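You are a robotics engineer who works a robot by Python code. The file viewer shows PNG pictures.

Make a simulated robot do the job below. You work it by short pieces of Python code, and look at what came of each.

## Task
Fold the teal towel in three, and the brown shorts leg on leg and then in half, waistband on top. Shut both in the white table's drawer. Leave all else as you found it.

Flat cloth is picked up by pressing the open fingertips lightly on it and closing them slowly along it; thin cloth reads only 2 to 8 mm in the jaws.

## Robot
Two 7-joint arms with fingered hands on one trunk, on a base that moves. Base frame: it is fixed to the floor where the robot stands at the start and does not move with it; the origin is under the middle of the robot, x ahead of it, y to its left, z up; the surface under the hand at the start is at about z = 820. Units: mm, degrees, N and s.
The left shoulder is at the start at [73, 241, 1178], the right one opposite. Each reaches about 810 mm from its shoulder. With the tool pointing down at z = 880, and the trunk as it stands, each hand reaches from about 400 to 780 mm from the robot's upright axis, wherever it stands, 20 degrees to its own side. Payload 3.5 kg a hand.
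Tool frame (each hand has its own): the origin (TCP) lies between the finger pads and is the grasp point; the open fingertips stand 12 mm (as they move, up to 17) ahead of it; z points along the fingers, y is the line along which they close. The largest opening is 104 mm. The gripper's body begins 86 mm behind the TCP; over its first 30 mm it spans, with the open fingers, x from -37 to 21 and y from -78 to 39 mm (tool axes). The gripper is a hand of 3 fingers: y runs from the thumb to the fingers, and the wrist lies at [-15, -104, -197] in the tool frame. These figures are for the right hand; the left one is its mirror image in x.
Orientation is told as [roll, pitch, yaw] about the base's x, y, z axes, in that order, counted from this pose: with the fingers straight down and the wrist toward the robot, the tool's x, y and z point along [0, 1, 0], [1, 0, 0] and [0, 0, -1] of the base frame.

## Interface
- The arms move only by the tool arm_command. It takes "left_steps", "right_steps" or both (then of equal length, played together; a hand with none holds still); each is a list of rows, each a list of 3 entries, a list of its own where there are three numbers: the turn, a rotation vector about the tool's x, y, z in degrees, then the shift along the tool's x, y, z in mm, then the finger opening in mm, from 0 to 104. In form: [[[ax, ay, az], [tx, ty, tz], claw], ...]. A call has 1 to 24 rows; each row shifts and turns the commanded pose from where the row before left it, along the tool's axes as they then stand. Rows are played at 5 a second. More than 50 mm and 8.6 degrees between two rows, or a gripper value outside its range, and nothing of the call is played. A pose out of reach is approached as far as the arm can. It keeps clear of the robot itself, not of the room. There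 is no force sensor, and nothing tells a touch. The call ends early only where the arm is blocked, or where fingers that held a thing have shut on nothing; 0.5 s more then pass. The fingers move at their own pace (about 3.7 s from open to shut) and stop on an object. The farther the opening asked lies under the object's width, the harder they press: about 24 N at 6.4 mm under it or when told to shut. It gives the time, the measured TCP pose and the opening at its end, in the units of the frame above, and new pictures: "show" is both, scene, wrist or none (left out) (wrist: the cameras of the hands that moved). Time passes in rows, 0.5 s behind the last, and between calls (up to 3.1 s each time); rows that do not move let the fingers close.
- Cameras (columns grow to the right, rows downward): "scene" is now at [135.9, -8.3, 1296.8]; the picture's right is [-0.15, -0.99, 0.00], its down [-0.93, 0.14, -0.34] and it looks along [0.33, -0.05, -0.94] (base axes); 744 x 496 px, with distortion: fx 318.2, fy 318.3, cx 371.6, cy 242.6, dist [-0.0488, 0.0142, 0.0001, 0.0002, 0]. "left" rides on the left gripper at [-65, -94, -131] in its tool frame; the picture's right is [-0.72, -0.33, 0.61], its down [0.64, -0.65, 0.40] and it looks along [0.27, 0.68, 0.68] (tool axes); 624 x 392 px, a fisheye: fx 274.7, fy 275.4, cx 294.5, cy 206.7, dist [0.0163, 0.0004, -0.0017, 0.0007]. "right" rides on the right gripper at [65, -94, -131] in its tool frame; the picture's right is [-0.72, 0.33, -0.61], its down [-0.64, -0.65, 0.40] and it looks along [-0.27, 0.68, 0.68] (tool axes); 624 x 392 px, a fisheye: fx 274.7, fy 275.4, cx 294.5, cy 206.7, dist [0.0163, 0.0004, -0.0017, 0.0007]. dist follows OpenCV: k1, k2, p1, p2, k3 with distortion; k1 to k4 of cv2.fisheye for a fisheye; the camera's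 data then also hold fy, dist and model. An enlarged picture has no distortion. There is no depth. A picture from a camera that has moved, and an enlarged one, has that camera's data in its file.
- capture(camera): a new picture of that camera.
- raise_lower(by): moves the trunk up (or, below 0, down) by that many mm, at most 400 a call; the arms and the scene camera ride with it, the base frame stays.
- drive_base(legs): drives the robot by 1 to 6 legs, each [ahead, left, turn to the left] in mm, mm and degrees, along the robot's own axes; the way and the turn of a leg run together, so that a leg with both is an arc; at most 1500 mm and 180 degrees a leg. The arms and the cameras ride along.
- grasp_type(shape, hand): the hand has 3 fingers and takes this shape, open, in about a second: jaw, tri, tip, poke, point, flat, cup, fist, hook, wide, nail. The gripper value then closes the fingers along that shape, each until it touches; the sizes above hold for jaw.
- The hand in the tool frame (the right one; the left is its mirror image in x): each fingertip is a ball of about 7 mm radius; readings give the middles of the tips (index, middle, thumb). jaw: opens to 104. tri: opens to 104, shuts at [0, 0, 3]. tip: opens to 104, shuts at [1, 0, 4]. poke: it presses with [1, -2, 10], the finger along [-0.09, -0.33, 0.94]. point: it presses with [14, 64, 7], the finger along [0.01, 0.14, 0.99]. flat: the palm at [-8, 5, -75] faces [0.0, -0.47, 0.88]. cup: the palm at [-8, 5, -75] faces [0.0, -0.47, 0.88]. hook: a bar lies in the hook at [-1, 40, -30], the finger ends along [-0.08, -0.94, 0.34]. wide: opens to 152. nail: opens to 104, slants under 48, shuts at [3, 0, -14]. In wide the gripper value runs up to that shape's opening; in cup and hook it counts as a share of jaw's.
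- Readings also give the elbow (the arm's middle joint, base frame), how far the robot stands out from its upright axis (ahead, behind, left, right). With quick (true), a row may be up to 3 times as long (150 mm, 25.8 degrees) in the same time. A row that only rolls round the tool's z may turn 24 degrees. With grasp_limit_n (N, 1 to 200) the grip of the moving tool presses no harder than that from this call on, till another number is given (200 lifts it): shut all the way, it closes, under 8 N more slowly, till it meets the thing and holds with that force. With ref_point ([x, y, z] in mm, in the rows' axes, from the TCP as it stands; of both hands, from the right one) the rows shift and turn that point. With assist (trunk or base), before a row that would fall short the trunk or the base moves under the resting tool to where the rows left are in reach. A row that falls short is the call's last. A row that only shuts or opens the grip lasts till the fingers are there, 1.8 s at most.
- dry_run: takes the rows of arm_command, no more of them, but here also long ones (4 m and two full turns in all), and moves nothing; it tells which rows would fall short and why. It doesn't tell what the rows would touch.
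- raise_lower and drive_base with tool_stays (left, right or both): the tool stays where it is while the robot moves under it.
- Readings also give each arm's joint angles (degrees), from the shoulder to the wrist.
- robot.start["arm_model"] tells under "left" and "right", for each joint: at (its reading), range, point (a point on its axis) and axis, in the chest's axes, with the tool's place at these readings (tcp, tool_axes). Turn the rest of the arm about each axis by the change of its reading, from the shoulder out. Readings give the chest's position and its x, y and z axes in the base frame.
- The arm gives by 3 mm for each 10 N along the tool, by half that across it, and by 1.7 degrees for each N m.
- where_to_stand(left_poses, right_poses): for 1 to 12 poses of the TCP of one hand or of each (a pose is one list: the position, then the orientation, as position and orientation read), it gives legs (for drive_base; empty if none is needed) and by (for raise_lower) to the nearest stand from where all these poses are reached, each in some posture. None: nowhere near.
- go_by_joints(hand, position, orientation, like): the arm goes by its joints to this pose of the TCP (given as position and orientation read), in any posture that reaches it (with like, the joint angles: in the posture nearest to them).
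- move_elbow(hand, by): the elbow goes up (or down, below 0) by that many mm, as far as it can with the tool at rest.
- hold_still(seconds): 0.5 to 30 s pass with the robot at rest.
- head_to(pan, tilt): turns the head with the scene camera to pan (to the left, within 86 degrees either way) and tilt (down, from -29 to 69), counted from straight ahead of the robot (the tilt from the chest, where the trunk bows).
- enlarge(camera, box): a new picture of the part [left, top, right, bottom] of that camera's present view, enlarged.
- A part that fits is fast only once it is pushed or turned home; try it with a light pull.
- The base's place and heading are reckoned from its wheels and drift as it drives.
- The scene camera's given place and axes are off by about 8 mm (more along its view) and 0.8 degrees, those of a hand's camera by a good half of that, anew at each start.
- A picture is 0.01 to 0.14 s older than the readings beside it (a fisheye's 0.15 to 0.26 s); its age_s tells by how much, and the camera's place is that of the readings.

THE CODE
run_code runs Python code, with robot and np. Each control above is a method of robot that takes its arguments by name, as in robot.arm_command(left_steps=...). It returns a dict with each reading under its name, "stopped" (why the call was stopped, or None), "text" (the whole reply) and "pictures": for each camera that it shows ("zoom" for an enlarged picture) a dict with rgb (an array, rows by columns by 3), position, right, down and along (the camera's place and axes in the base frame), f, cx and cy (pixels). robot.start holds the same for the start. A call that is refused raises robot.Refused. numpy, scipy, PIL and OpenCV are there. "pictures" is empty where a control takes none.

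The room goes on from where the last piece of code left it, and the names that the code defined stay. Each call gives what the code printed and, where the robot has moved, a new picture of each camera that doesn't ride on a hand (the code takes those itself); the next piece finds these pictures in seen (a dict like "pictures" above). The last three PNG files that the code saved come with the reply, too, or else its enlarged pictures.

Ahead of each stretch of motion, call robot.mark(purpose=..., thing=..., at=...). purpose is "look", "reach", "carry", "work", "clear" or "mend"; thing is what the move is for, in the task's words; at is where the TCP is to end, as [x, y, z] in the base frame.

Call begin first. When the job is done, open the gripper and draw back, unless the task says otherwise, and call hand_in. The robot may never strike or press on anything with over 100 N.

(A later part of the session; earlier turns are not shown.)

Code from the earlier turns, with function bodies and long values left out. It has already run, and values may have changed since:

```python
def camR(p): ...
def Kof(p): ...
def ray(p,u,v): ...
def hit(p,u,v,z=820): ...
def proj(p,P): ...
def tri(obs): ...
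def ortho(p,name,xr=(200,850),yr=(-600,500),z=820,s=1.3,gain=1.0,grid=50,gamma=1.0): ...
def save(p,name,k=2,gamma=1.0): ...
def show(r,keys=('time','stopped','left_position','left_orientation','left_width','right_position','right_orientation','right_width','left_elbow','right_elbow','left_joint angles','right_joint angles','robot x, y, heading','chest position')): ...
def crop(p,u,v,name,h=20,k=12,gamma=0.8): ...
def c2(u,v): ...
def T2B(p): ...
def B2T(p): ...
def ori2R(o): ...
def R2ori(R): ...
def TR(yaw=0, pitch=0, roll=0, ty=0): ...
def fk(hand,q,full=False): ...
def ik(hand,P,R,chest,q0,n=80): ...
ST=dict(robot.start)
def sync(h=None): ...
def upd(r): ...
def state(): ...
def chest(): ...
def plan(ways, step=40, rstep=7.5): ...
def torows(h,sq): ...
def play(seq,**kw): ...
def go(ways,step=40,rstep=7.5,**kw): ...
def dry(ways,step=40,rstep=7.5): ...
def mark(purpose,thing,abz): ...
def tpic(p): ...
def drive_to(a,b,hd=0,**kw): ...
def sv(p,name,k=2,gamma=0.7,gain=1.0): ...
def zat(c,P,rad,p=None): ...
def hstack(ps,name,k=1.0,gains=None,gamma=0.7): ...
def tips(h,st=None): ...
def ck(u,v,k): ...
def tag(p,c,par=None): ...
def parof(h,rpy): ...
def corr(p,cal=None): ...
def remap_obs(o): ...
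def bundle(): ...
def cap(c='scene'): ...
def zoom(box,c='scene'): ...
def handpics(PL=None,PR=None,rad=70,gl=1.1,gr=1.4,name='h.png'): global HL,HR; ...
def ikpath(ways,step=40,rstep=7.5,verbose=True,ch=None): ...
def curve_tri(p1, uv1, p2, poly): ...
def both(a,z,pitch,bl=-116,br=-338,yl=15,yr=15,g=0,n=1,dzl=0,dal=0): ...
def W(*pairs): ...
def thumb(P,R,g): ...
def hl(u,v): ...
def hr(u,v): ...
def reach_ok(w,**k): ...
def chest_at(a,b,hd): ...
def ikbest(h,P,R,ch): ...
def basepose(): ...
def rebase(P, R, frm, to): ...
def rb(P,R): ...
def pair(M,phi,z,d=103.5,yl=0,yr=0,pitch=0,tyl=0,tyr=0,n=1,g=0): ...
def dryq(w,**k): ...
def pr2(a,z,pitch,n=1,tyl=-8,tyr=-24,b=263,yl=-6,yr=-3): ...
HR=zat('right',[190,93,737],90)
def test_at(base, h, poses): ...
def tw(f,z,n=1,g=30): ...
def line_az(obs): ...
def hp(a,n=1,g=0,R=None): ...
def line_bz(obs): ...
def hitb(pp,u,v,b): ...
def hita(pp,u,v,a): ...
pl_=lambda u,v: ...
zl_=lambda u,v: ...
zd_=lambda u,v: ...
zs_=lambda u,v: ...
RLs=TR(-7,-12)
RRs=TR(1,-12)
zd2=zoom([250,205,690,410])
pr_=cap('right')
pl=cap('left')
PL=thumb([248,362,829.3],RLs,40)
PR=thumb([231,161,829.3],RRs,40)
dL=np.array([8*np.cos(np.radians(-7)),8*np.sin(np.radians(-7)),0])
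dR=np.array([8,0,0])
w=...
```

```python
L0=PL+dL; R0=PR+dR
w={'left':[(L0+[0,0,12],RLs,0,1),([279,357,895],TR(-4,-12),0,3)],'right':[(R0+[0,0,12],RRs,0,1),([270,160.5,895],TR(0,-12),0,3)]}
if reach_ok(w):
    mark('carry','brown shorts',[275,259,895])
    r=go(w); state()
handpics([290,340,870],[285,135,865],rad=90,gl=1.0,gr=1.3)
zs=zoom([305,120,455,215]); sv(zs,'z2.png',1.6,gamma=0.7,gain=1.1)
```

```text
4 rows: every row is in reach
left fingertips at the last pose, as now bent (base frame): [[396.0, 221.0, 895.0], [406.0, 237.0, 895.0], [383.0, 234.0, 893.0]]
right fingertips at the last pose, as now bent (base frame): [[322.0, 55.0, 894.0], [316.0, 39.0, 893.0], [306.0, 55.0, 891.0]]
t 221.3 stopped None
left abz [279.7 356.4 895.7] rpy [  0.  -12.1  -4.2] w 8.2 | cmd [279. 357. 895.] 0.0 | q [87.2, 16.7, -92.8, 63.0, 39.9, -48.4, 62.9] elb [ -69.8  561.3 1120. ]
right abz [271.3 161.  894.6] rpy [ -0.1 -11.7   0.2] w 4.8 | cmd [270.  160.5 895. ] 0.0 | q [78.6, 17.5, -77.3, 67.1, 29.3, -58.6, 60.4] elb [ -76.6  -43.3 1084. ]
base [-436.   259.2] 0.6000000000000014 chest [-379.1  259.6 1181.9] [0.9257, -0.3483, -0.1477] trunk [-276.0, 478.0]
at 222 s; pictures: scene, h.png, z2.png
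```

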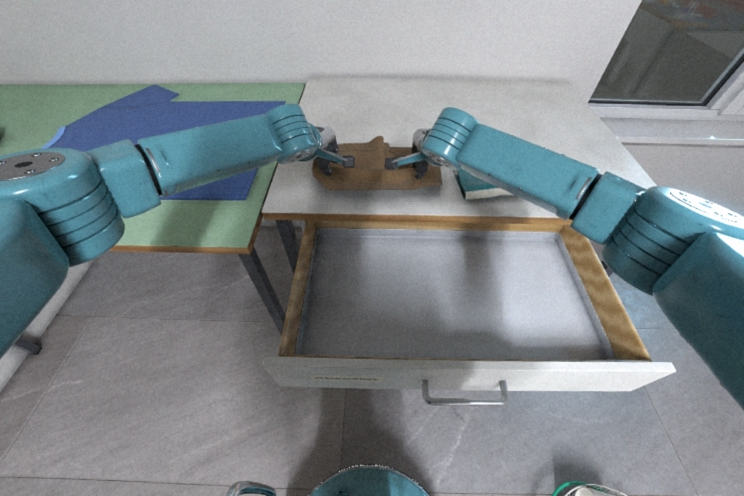

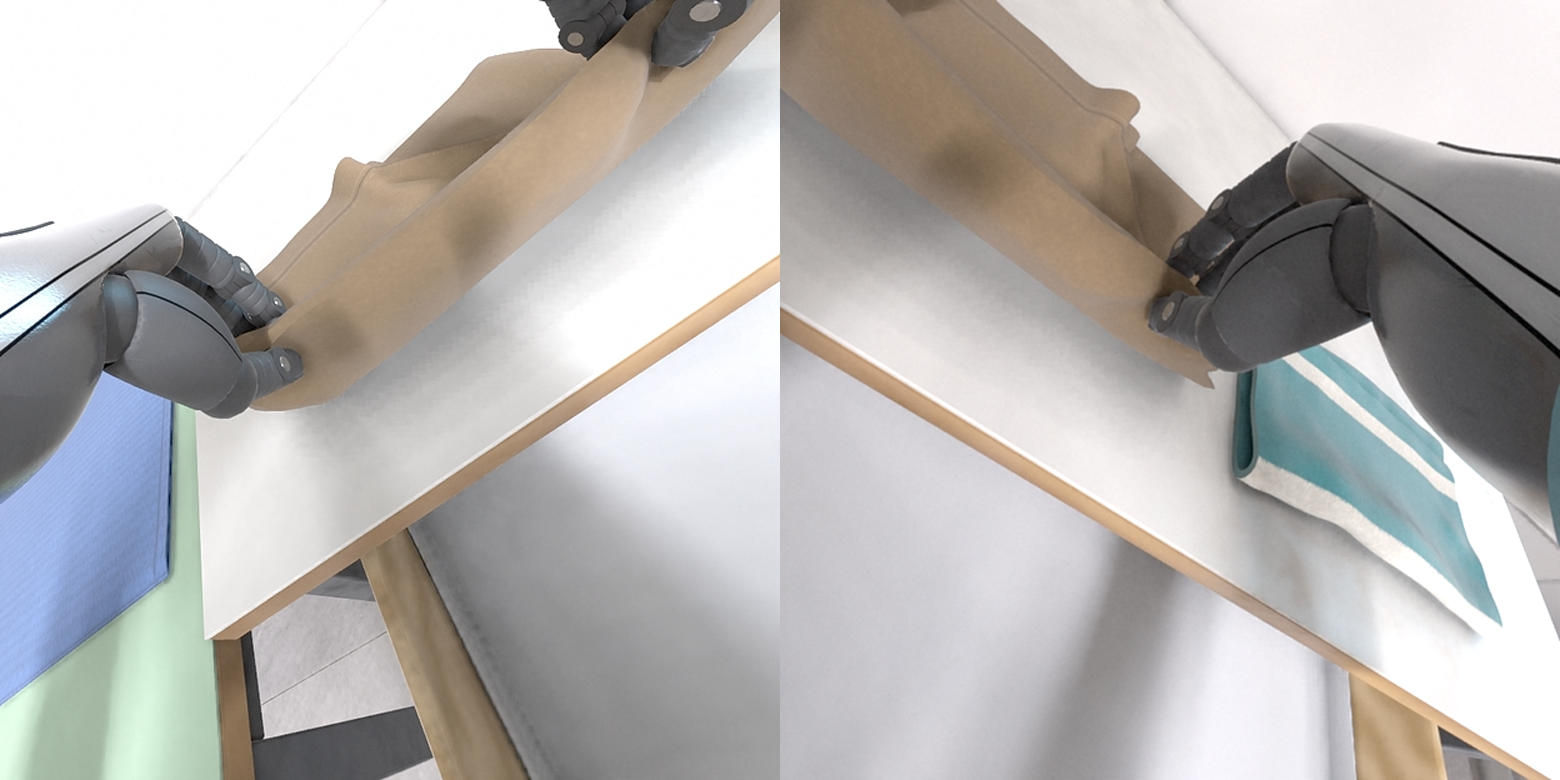

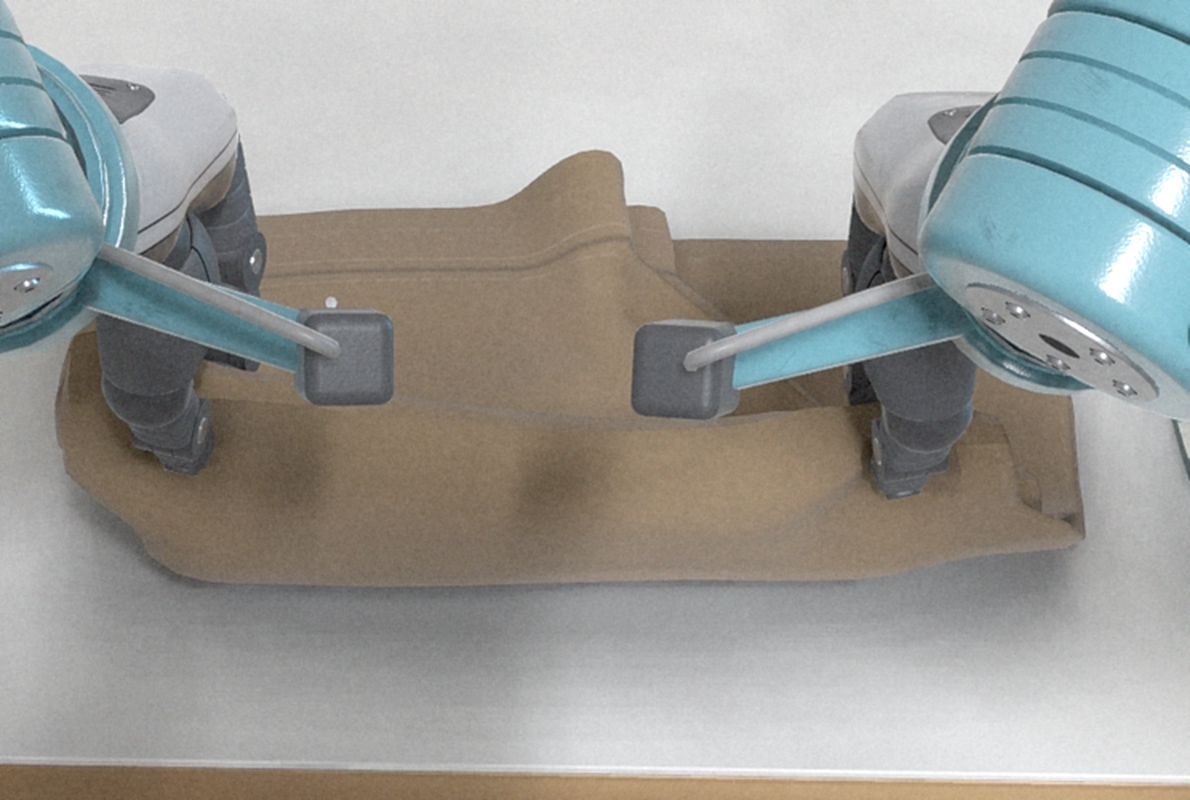

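```python
z2=zoom([405,160,450,192]); sv(z2,'z2.png',1.6,gamma=0.6,gain=1.3)
z3=zat('left',[275,140,885],50); sv(z3,'l.png',1.4,gamma=0.9)
print(ST['right_fingertips'],ST['left_fingertips'])
```

```text
[[7.4, 8.8, 3.0], [-11.0, 9.1, 3.8], [1.1, -6.7, 2.2]] [[-4.3, 11.1, 4.1], [10.7, 12.6, 3.9], [-0.1, -7.1, 0.2]]
at 222 s; pictures: z2.png, l.png
```

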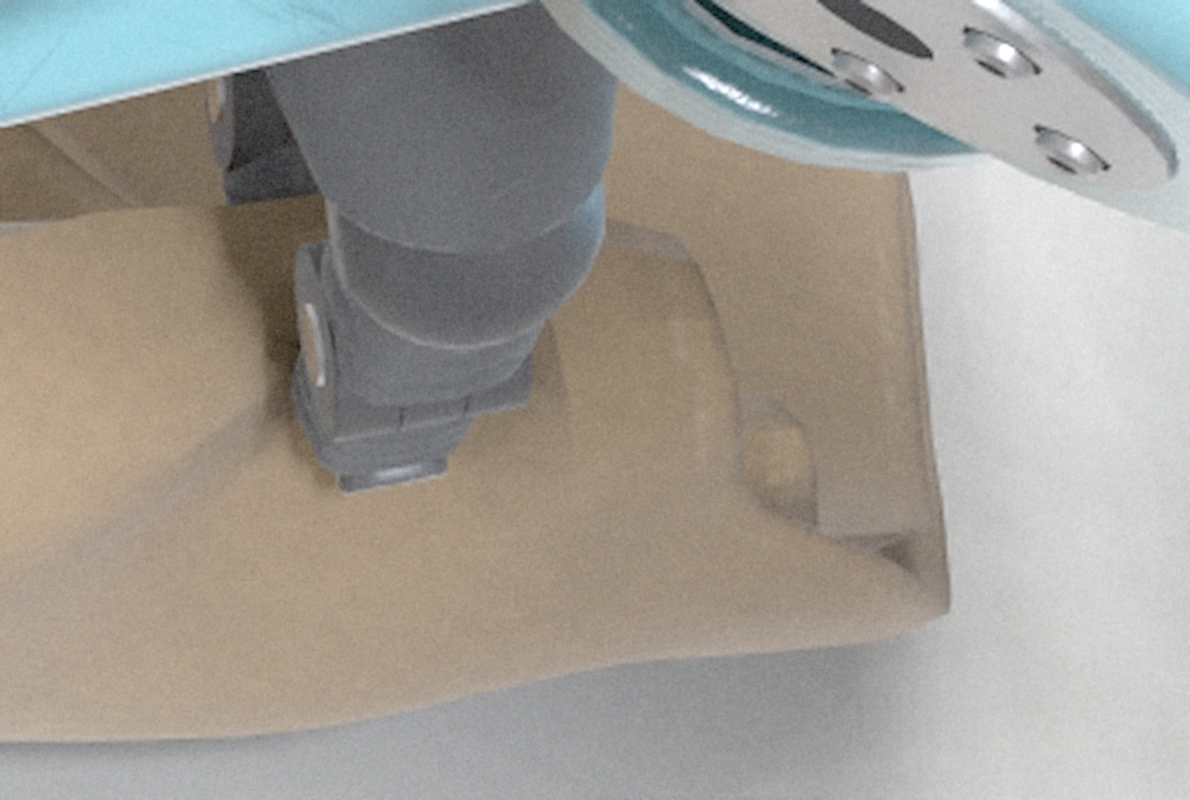

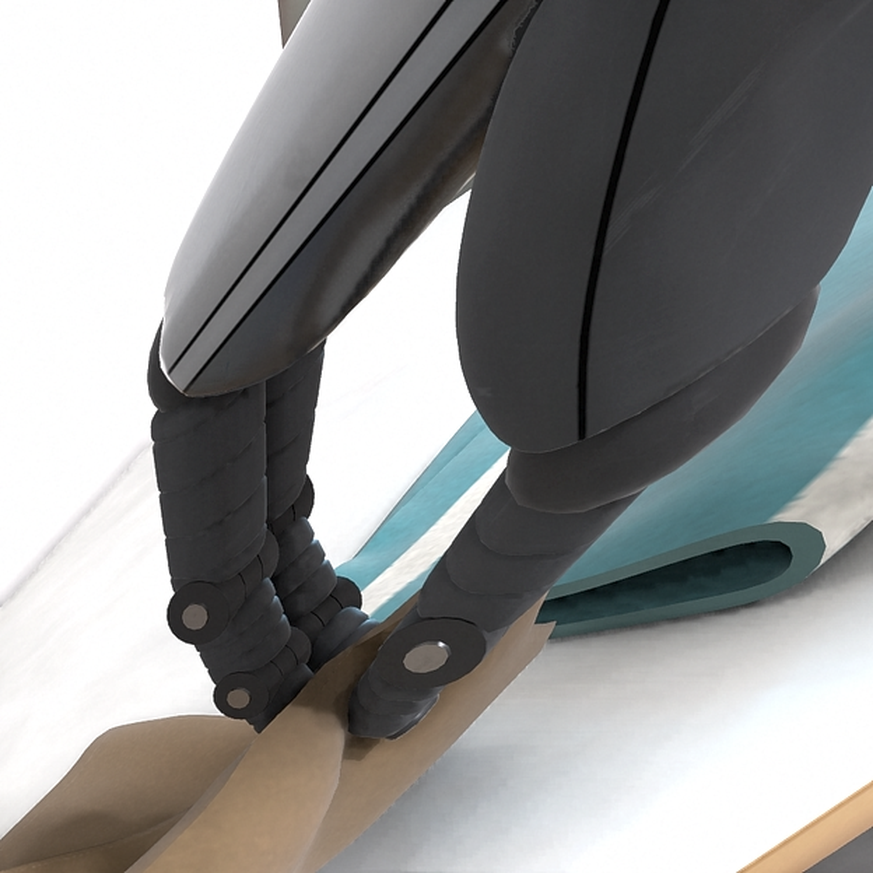

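```python
w={'left':[([305,357,940],TR(-2,-14),0,3)],'right':[([300,160.5,940],TR(0,-14),0,3)]}
if reach_ok(w):
    r=go(w); state()
pp=cap('scene'); u,v=proj(pp,[300,130,915])
z2=zoom([u-30,v-22,u+30,v+22]); sv(z2,'z2.png',1.6,gamma=0.6,gain=1.3)
zs=zoom([305,110,455,205]); sv(zs,'z.png',1.6,gamma=0.7,gain=1.1)
handpics([310,340,900],[305,135,895],rad=90,gl=1.0,gr=1.3)
```

```text
3 rows: every row is in reach
left fingertips at the last pose, as now bent (base frame): [[418.0, 210.0, 939.0], [429.0, 228.0, 939.0], [406.0, 225.0, 936.0]]
right fingertips at the last pose, as now bent (base frame): [[350.0, 46.0, 939.0], [344.0, 29.0, 938.0], [334.0, 45.0, 936.0]]
t 223.7 stopped None
left abz [305.7 357.  940.2] rpy [ -0.  -14.1  -2.1] w 6.5 | cmd [305. 357. 940.] 0.0 | q [90.6, 13.7, -90.2, 57.0, 42.5, -49.6, 59.2] elb [ -65.  546. 1138.]
right abz [301.2 161.  939.8] rpy [ -0.1 -13.8   0.1] w 4.8 | cmd [300.  160.5 940. ] 0.0 | q [83.0, 14.4, -75.0, 60.1, 32.0, -57.4, 55.0] elb [ -67.8  -27.1 1107. ]
base [-436.   259.2] 0.6000000000000014 chest [-379.1  259.6 1181.9] [0.9257, -0.3483, -0.1476] trunk [-276.0, 478.0]
at 224 s; pictures: scene, z2.png, z.png, h.png
```

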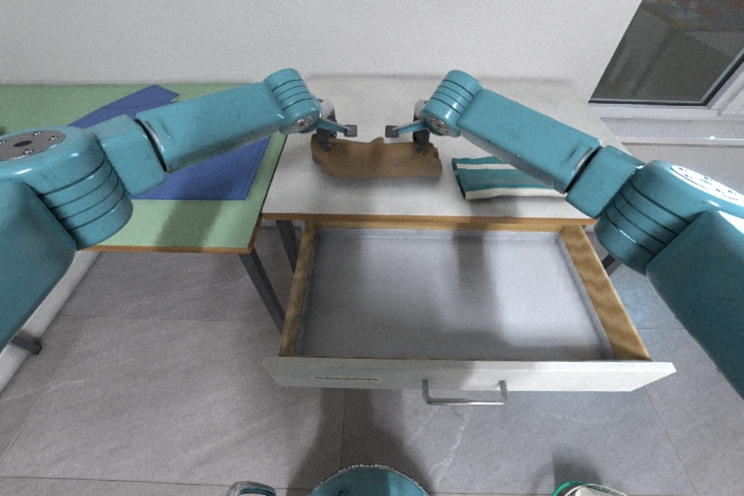

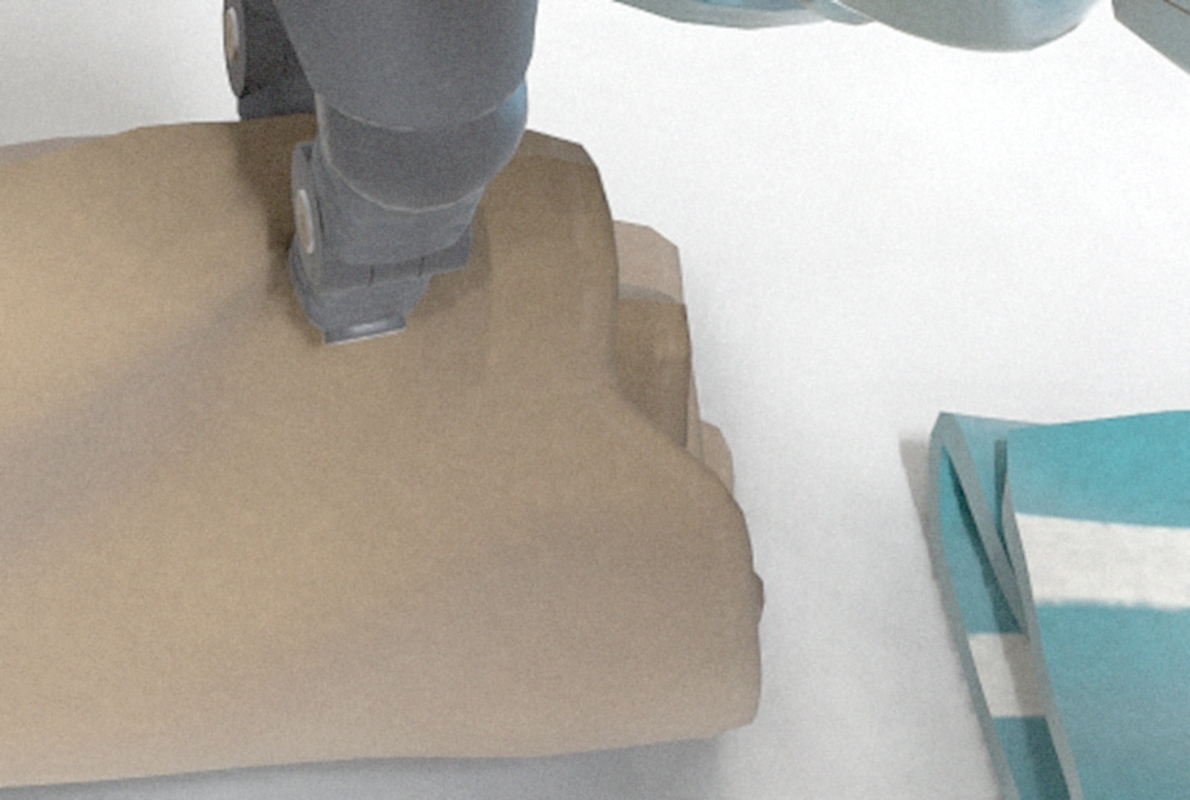

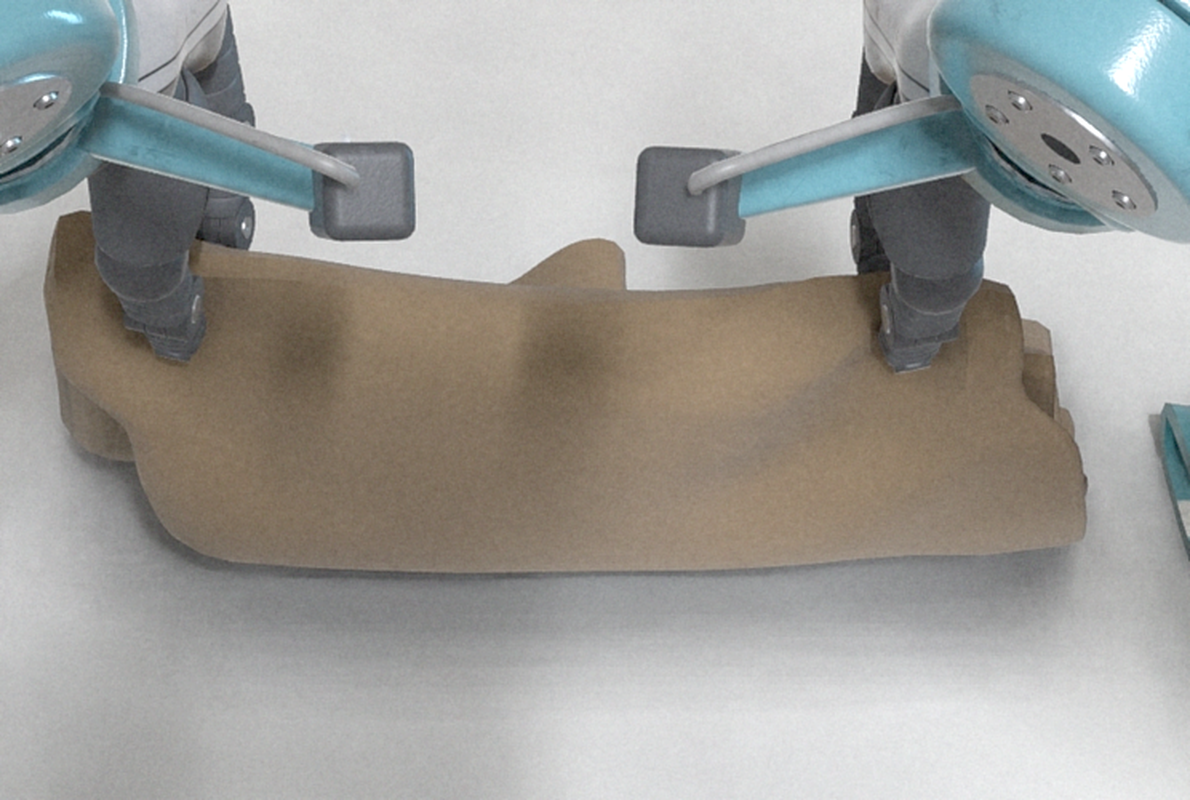

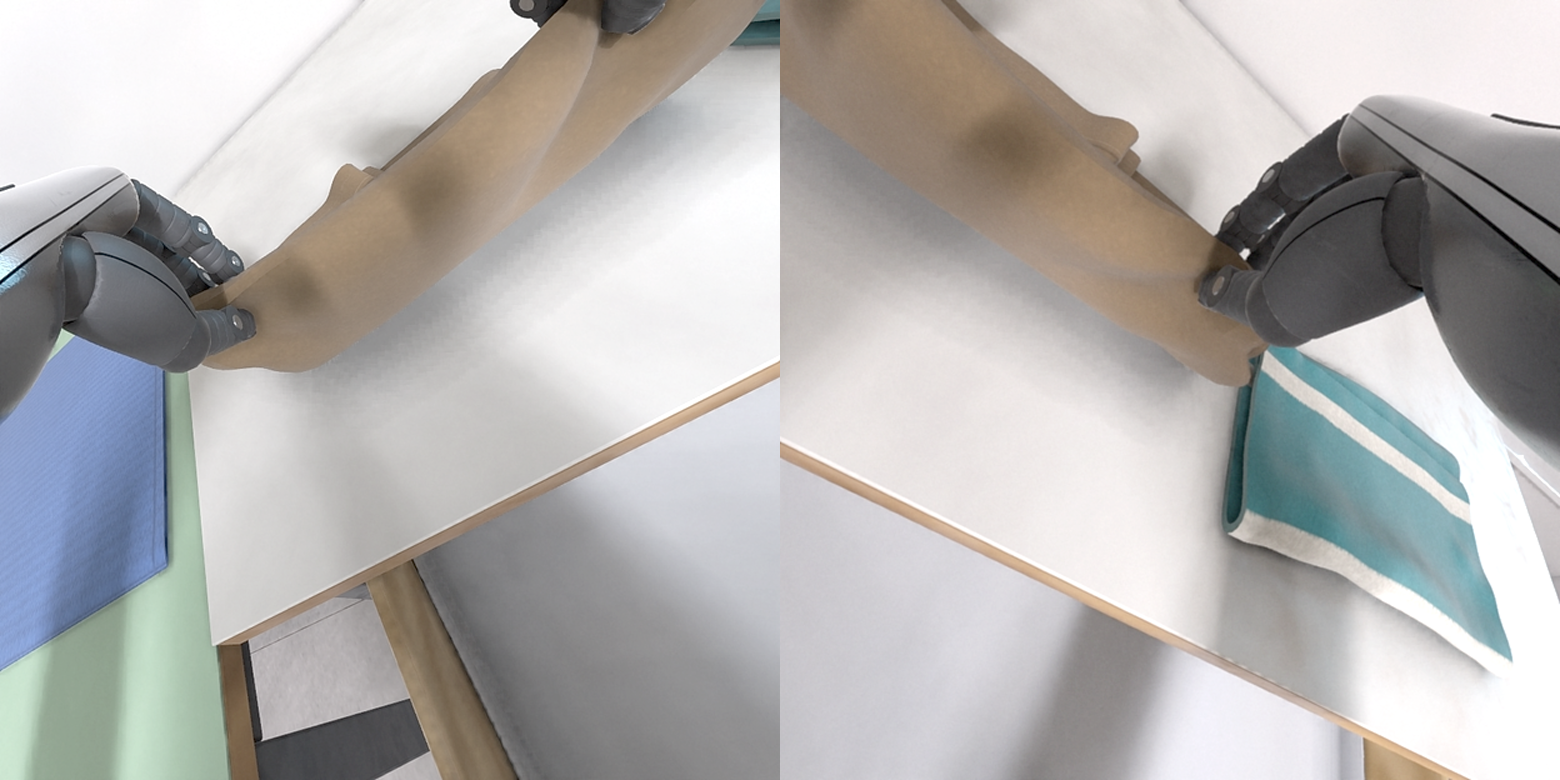

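```python
def sp(a,z,pitch,n=1,db=0,g=0,yl=-2,yr=0): return ([a,357+db,z],TR(yl,pitch),g,n),([a-3,160.5+db,z],TR(yr,pitch),g,n)
w=W(sp(305,985,-18,3),sp(290,1030,-20,3),sp(250,1052,-18,3),sp(200,1052,-14,3,db=-4),sp(178,1040,-12,3,db=-6))
if reach_ok(w):
    mark('carry','brown shorts',[178,253,1040])
    r=go(w); state()
pp=cap('scene'); sv(pp,'s.png',2)
zs=zoom([280,110,480,270]); sv(zs,'z.png',1.6,gamma=0.7,gain=1.2)
```

```text
15 rows: every row is in reach
left fingertips at the last pose, as now bent (base frame): [[298.0, 250.0, 1038.0], [309.0, 268.0, 1039.0], [286.0, 265.0, 1037.0]]
right fingertips at the last pose, as now bent (base frame): [[231.0, 85.0, 1039.0], [225.0, 68.0, 1038.0], [215.0, 85.0, 1036.0]]
t 227.9 stopped None
left abz [ 179.5  349.7 1040.4] rpy [ -0.1 -12.1  -1.8] w 6.1 | cmd [ 178.  351. 1040.] 0.0 | q [102.2, 28.7, -88.8, 99.2, 47.2, -75.5, 73.8] elb [ -84.2  621.1 1198. ]
right abz [ 176.1  155.1 1039.5] rpy [ -0.3 -12.1   0.1] w 4.8 | cmd [ 175.   154.5 1040. ] 0.0 | q [88.8, 29.6, -71.6, 102.0, 38.6, -85.9, 65.8] elb [ -84.3 -104.1 1142. ]
base [-436.   259.2] 0.6000000000000014 chest [-379.2  259.5 1182.1] [0.9257, -0.3483, -0.1474] trunk [-276.0, 478.0]
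at 229 s; pictures: scene, s.png, z.png
```

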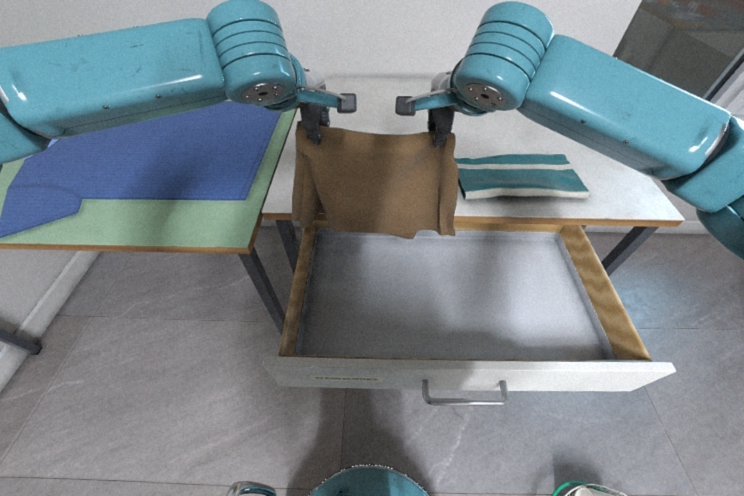

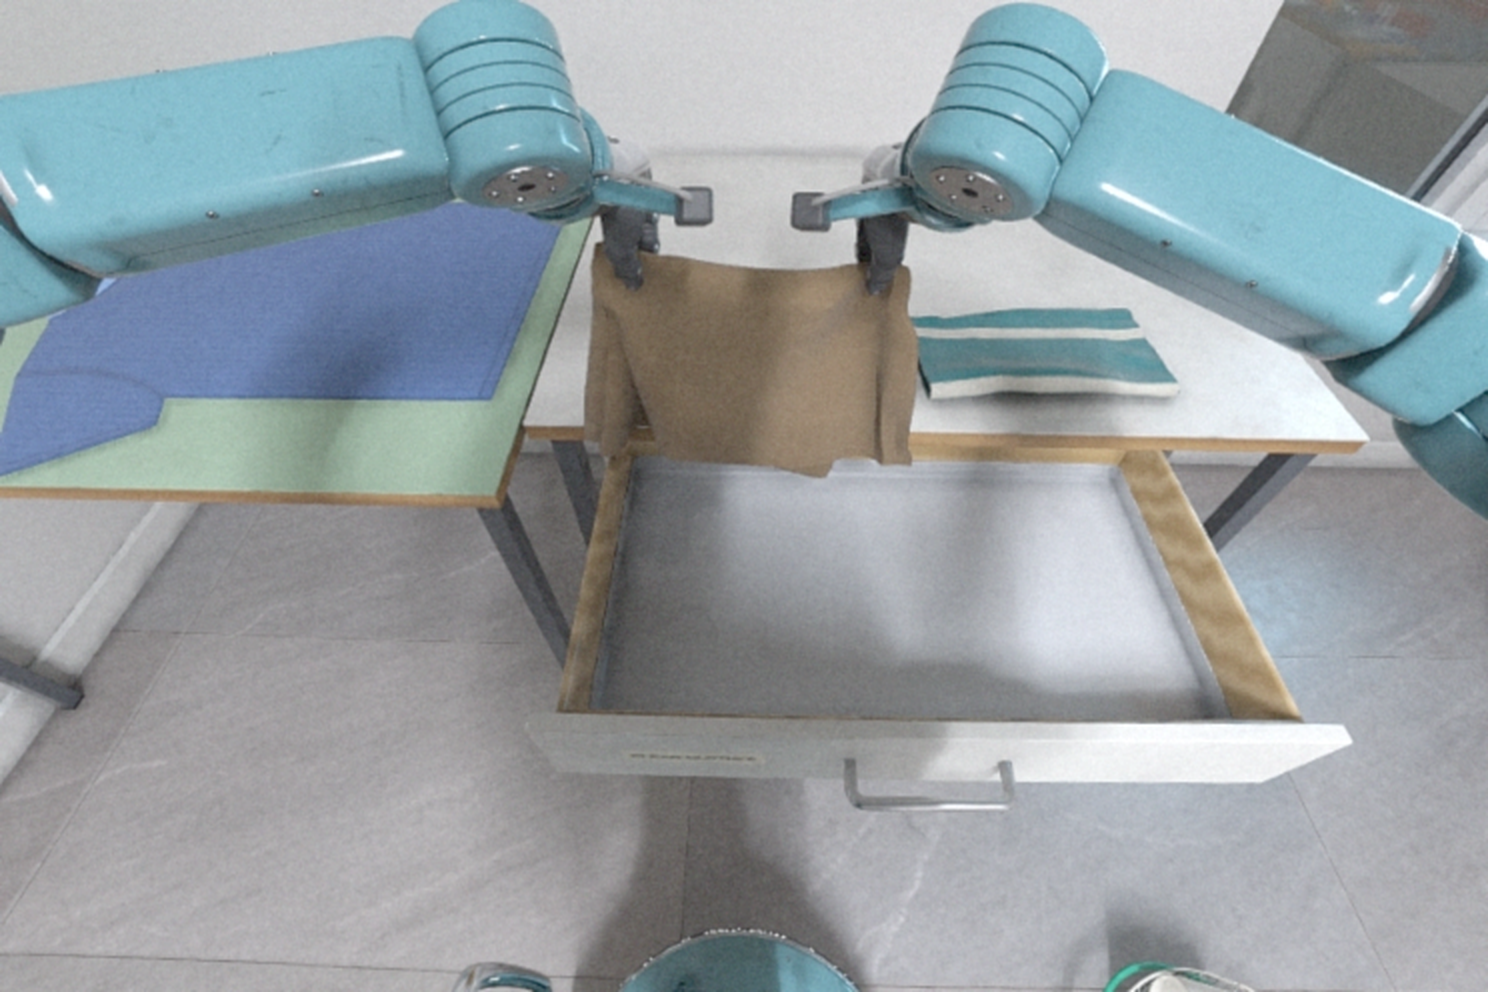

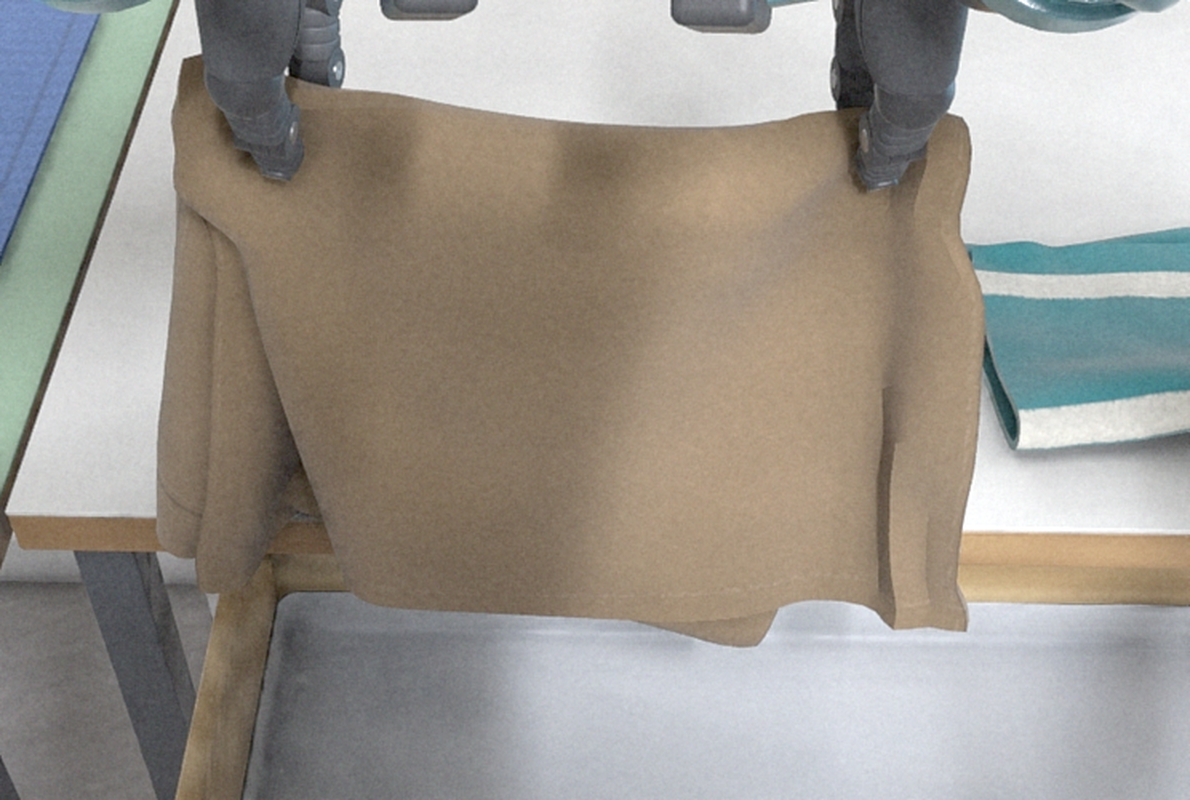

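```python
handpics([185,330,930],[185,170,930],rad=150,gl=1.1,gr=1.4)
pl=cap('left'); pr_=cap('right'); hstack([pl,pr_],'l.png',k=1.3,gains=[1.1,1.4])
for nm,uv in [('outer hem R',(965,630)),('inner hem R',(760,645)),('outer hem L',(370,603)),('waist L',(170,555)),('waist crease',(225,592)),('fold R',(965,118)),('fold L',(182,58))]:
    print(nm,hita(zs,*ck(*uv,1.6),185))
print(ST['right_fingertips'])
```

```text
outer hem R [185.   76.5 790.2]
inner hem R [185.  167.2 778.7]
outer hem L [185.  342.1 805.3]
waist L [185.  425.  835.1]
waist crease [185.  405.1 811.8]
fold R [ 185.   128.3 1043.7]
fold L [ 185.   378.9 1062.7]
[[7.4, 8.8, 3.0], [-11.0, 9.1, 3.8], [1.1, -6.7, 2.2]]
at 229 s; pictures: h.png, l.png
```

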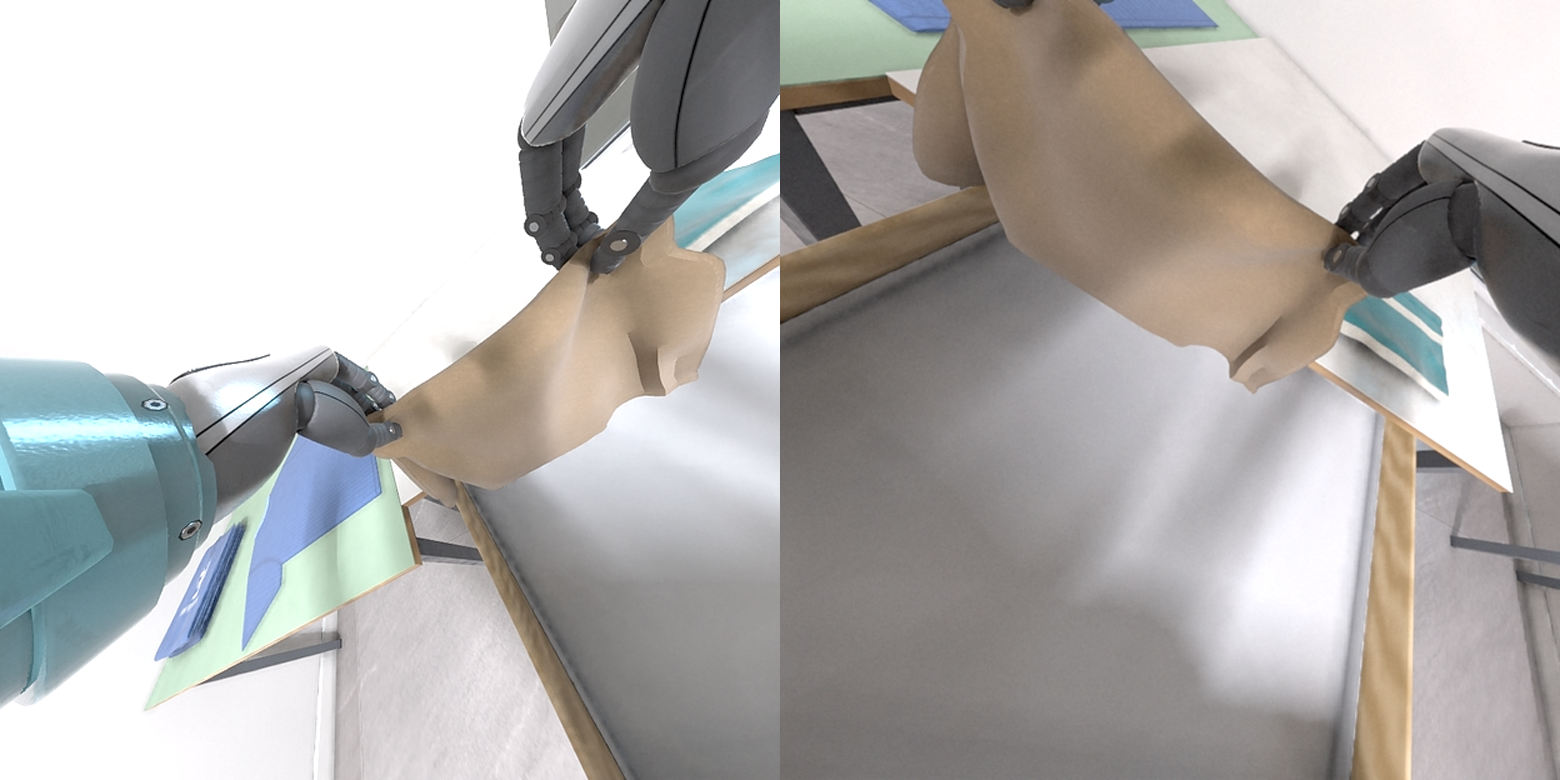

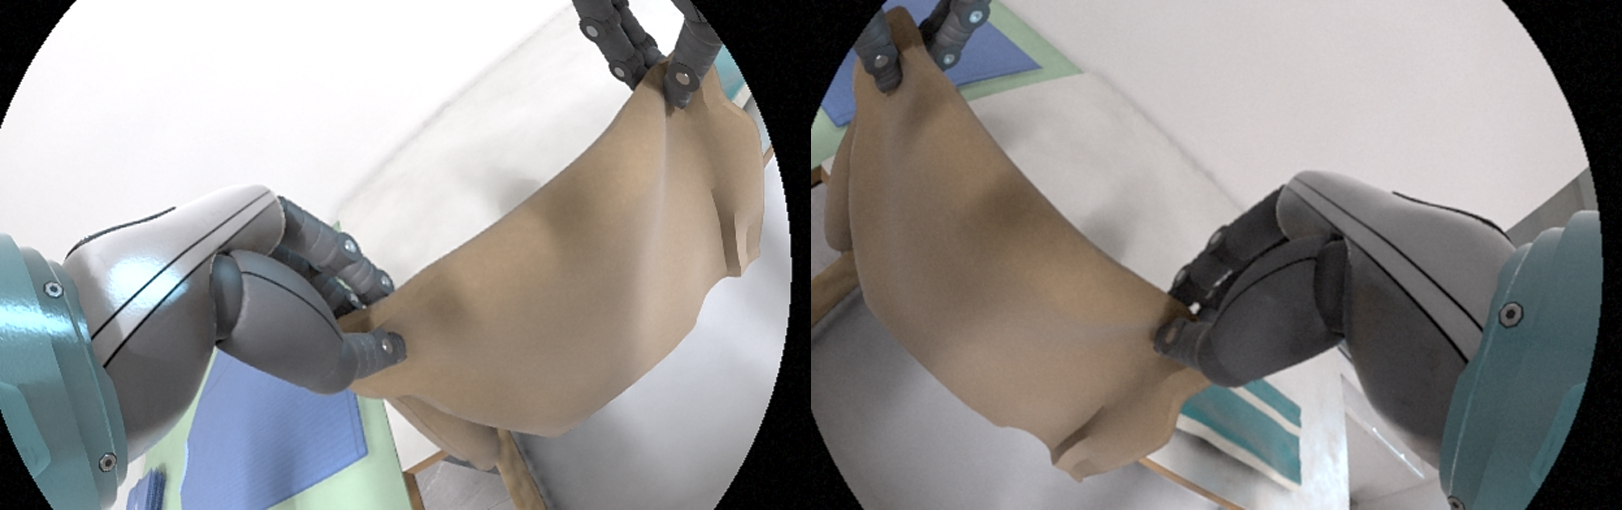

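```python
def tl(phi,n=1,zl=None,depth=0,g=0,a=160,bl=335,lean=None,d=195,pitch=-10):
    f=np.radians(phi); zl=zl if zl is not None else 1040+phi*2.0
    lean=phi*0.8 if lean is None else lean
    PLh=np.array([a,bl,zl]); e=np.array([0,-np.cos(f),-np.sin(f)]); nn=np.array([0,np.sin(f),-np.cos(f)])
    return (PLh,TR(-2,pitch),0,n),(PLh+d*e+depth*nn+[-3,0,0],TR(0,pitch,0,ty=lean),g,n)
w=W(tl(25,8))
print(dryq(W(tl(25,8),tl(40,4),tl(40,4,depth=35))))
if reach_ok(w):
    mark('mend','brown shorts',w['right'][-1][0])
    r=go(w); state()
pp=cap('scene')
zs=zoom([260,60,480,260]); sv(zs,'z.png',1.8,gamma=0.7,gain=1.2)
handpics([170,280,950],[170,170,930],rad=150,gl=1.1,gr=1.4)
```

```text
every row is in reach
8 rows: every row is in reach
left fingertips at the last pose, as now bent (base frame): [[275.0, 241.0, 1088.0], [286.0, 259.0, 1089.0], [263.0, 256.0, 1087.0]]
right fingertips at the last pose, as now bent (base frame): [[216.0, 96.0, 1008.0], [211.0, 80.0, 1001.0], [200.0, 95.0, 1005.0]]
t 231.1 stopped None
left abz [ 160.9  333.9 1090.4] rpy [  0.1 -10.1  -2.3] w 5.8 | cmd [ 160.  335. 1090.] 0.0 | q [107.1, 26.2, -84.6, 98.9, 54.7, -81.8, 71.1] elb [ -82.1  610.1 1224. ]
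right abz [ 158.5  158.5 1007.3] rpy [ 20.  -10.2   0.1] w 4.8 | cmd [ 157.   158.3 1007.6] 0.0 | q [77.5, 40.1, -65.6, 108.4, 42.9, -67.2, 71.5] elb [-121.  -153.6 1101.1]
base [-436.   259.2] 0.6000000000000014 chest [-379.   259.6 1181.8] [0.9257, -0.3483, -0.1477] trunk [-276.0, 478.0]
at 232 s; pictures: scene, z.png, h.png
```

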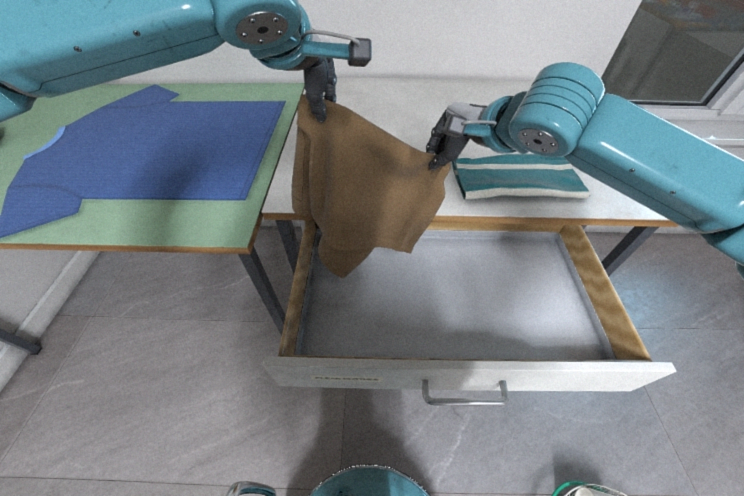

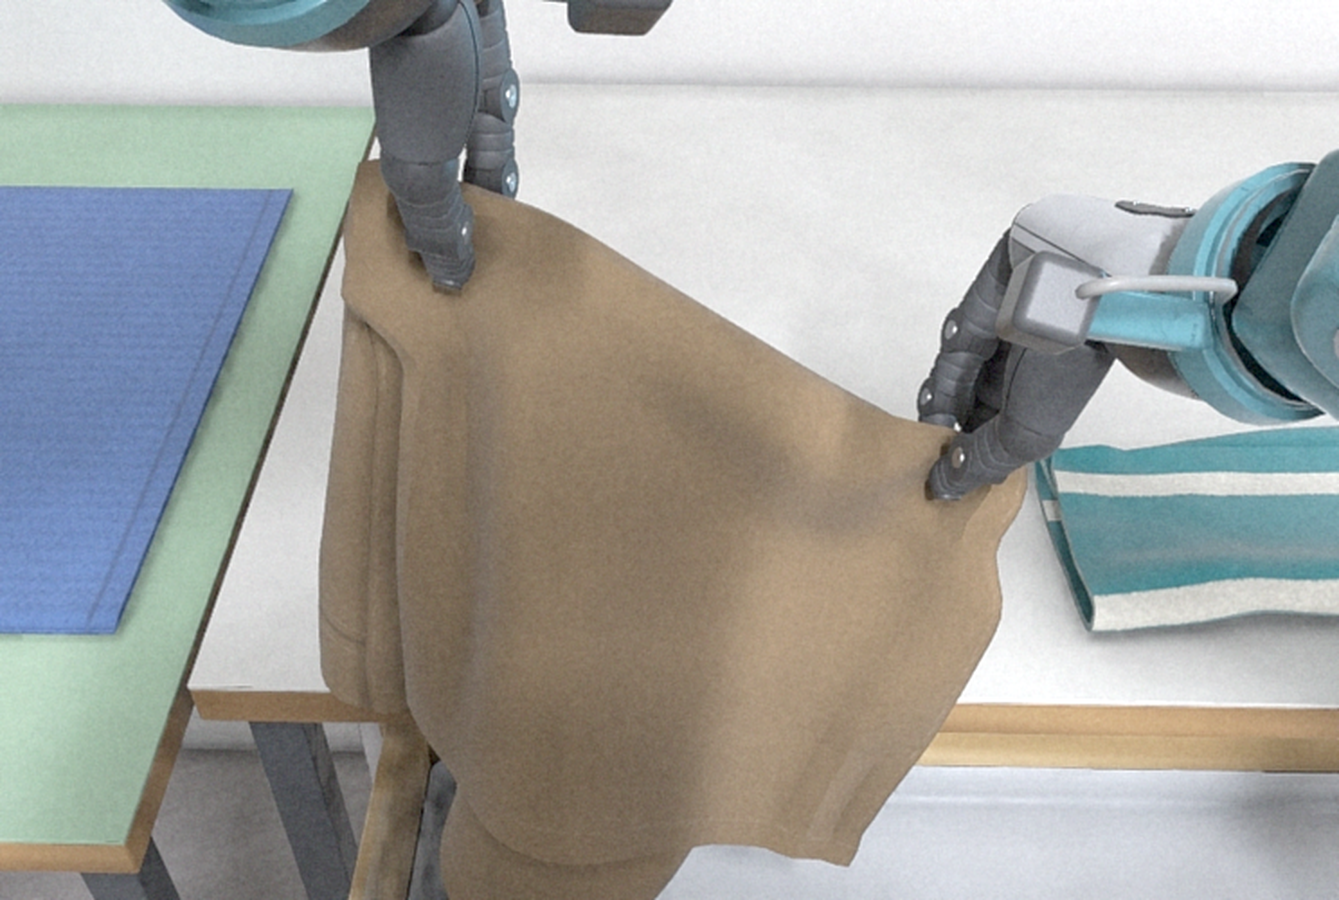

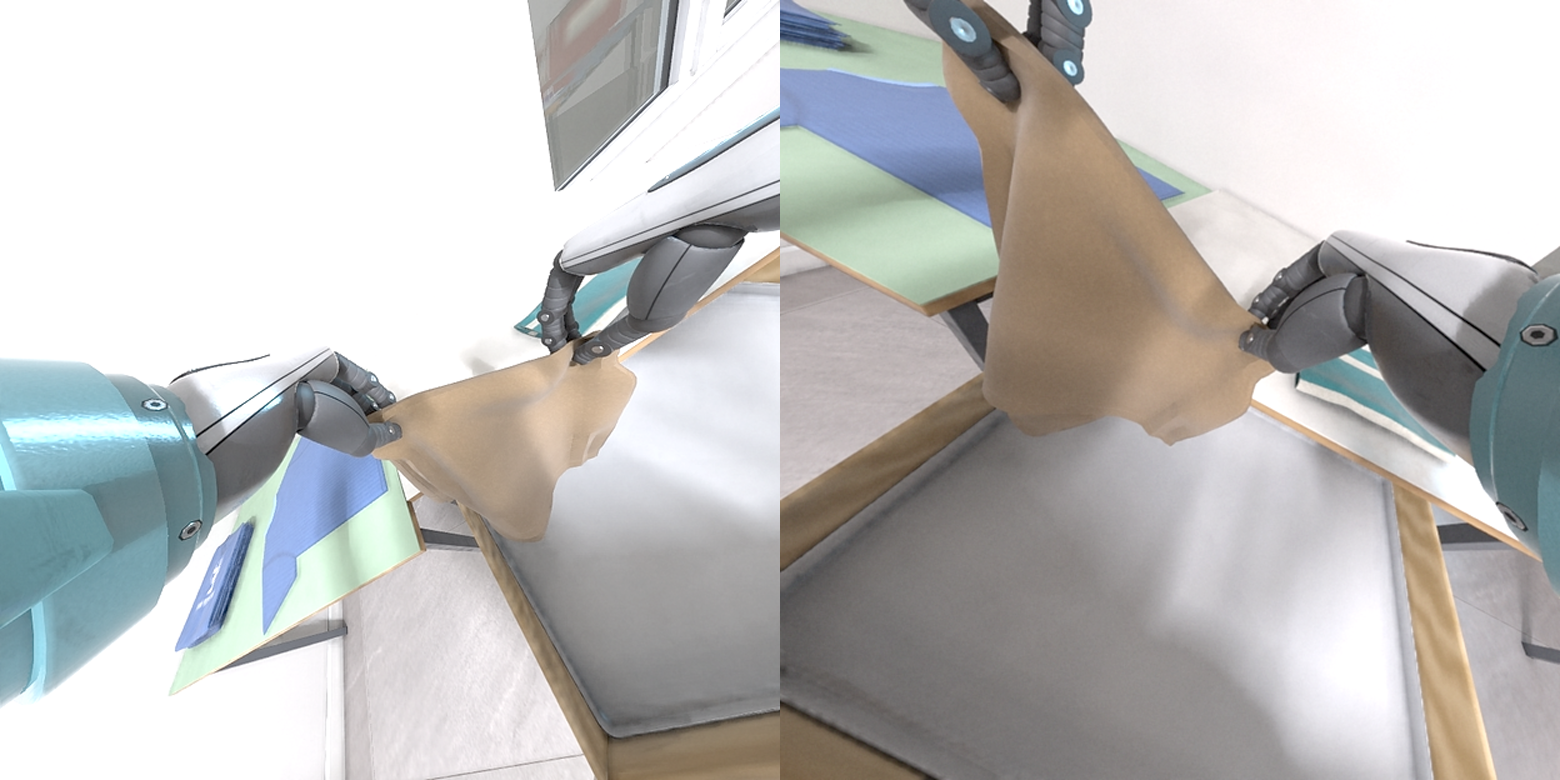

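```python
w=W(tl(50,9,zl=1105,lean=40))
print(dryq(W(tl(50,9,zl=1105,lean=40),tl(55,4,zl=1105,lean=44,depth=35))))
if reach_ok(w):
    mark('mend','brown shorts',w['right'][-1][0])
    r=go(w); state()
pp=cap('scene')
zs=zoom([250,70,470,300]); sv(zs,'z.png',2.0,gamma=0.7,gain=1.2)
handpics([165,260,930],[165,250,920],rad=150,gl=1.1,gr=1.4)
```

```text
every row is in reach
9 rows: every row is in reach
left fingertips at the last pose, as now bent (base frame): [[274.0, 242.0, 1103.0], [286.0, 259.0, 1103.0], [264.0, 257.0, 1102.0]]
right fingertips at the last pose, as now bent (base frame): [[233.0, 143.0, 959.0], [230.0, 130.0, 948.0], [218.0, 143.0, 953.0]]
t 235.0 stopped None
left abz [ 161.1  334.2 1104.9] rpy [  0.2 -10.1  -2.3] w 5.8 | cmd [ 160.  335. 1105.] 0.0 | q [108.3, 25.9, -83.5, 97.9, 56.1, -82.8, 69.8] elb [ -82.3  607.9 1230. ]
right abz [158.1 210.  955.6] rpy [ 40.  -10.3   0. ] w 4.8 | cmd [157.  209.7 955.6] 0.0 | q [62.8, 38.1, -62.2, 103.5, 38.0, -43.9, 76.6] elb [-143.5 -145.1 1042. ]
base [-436.   259.2] 0.6000000000000014 chest [-379.1  259.6 1181.8] [0.9257, -0.3483, -0.1477] trunk [-276.0, 478.0]
at 236 s; pictures: scene, z.png, h.png
```

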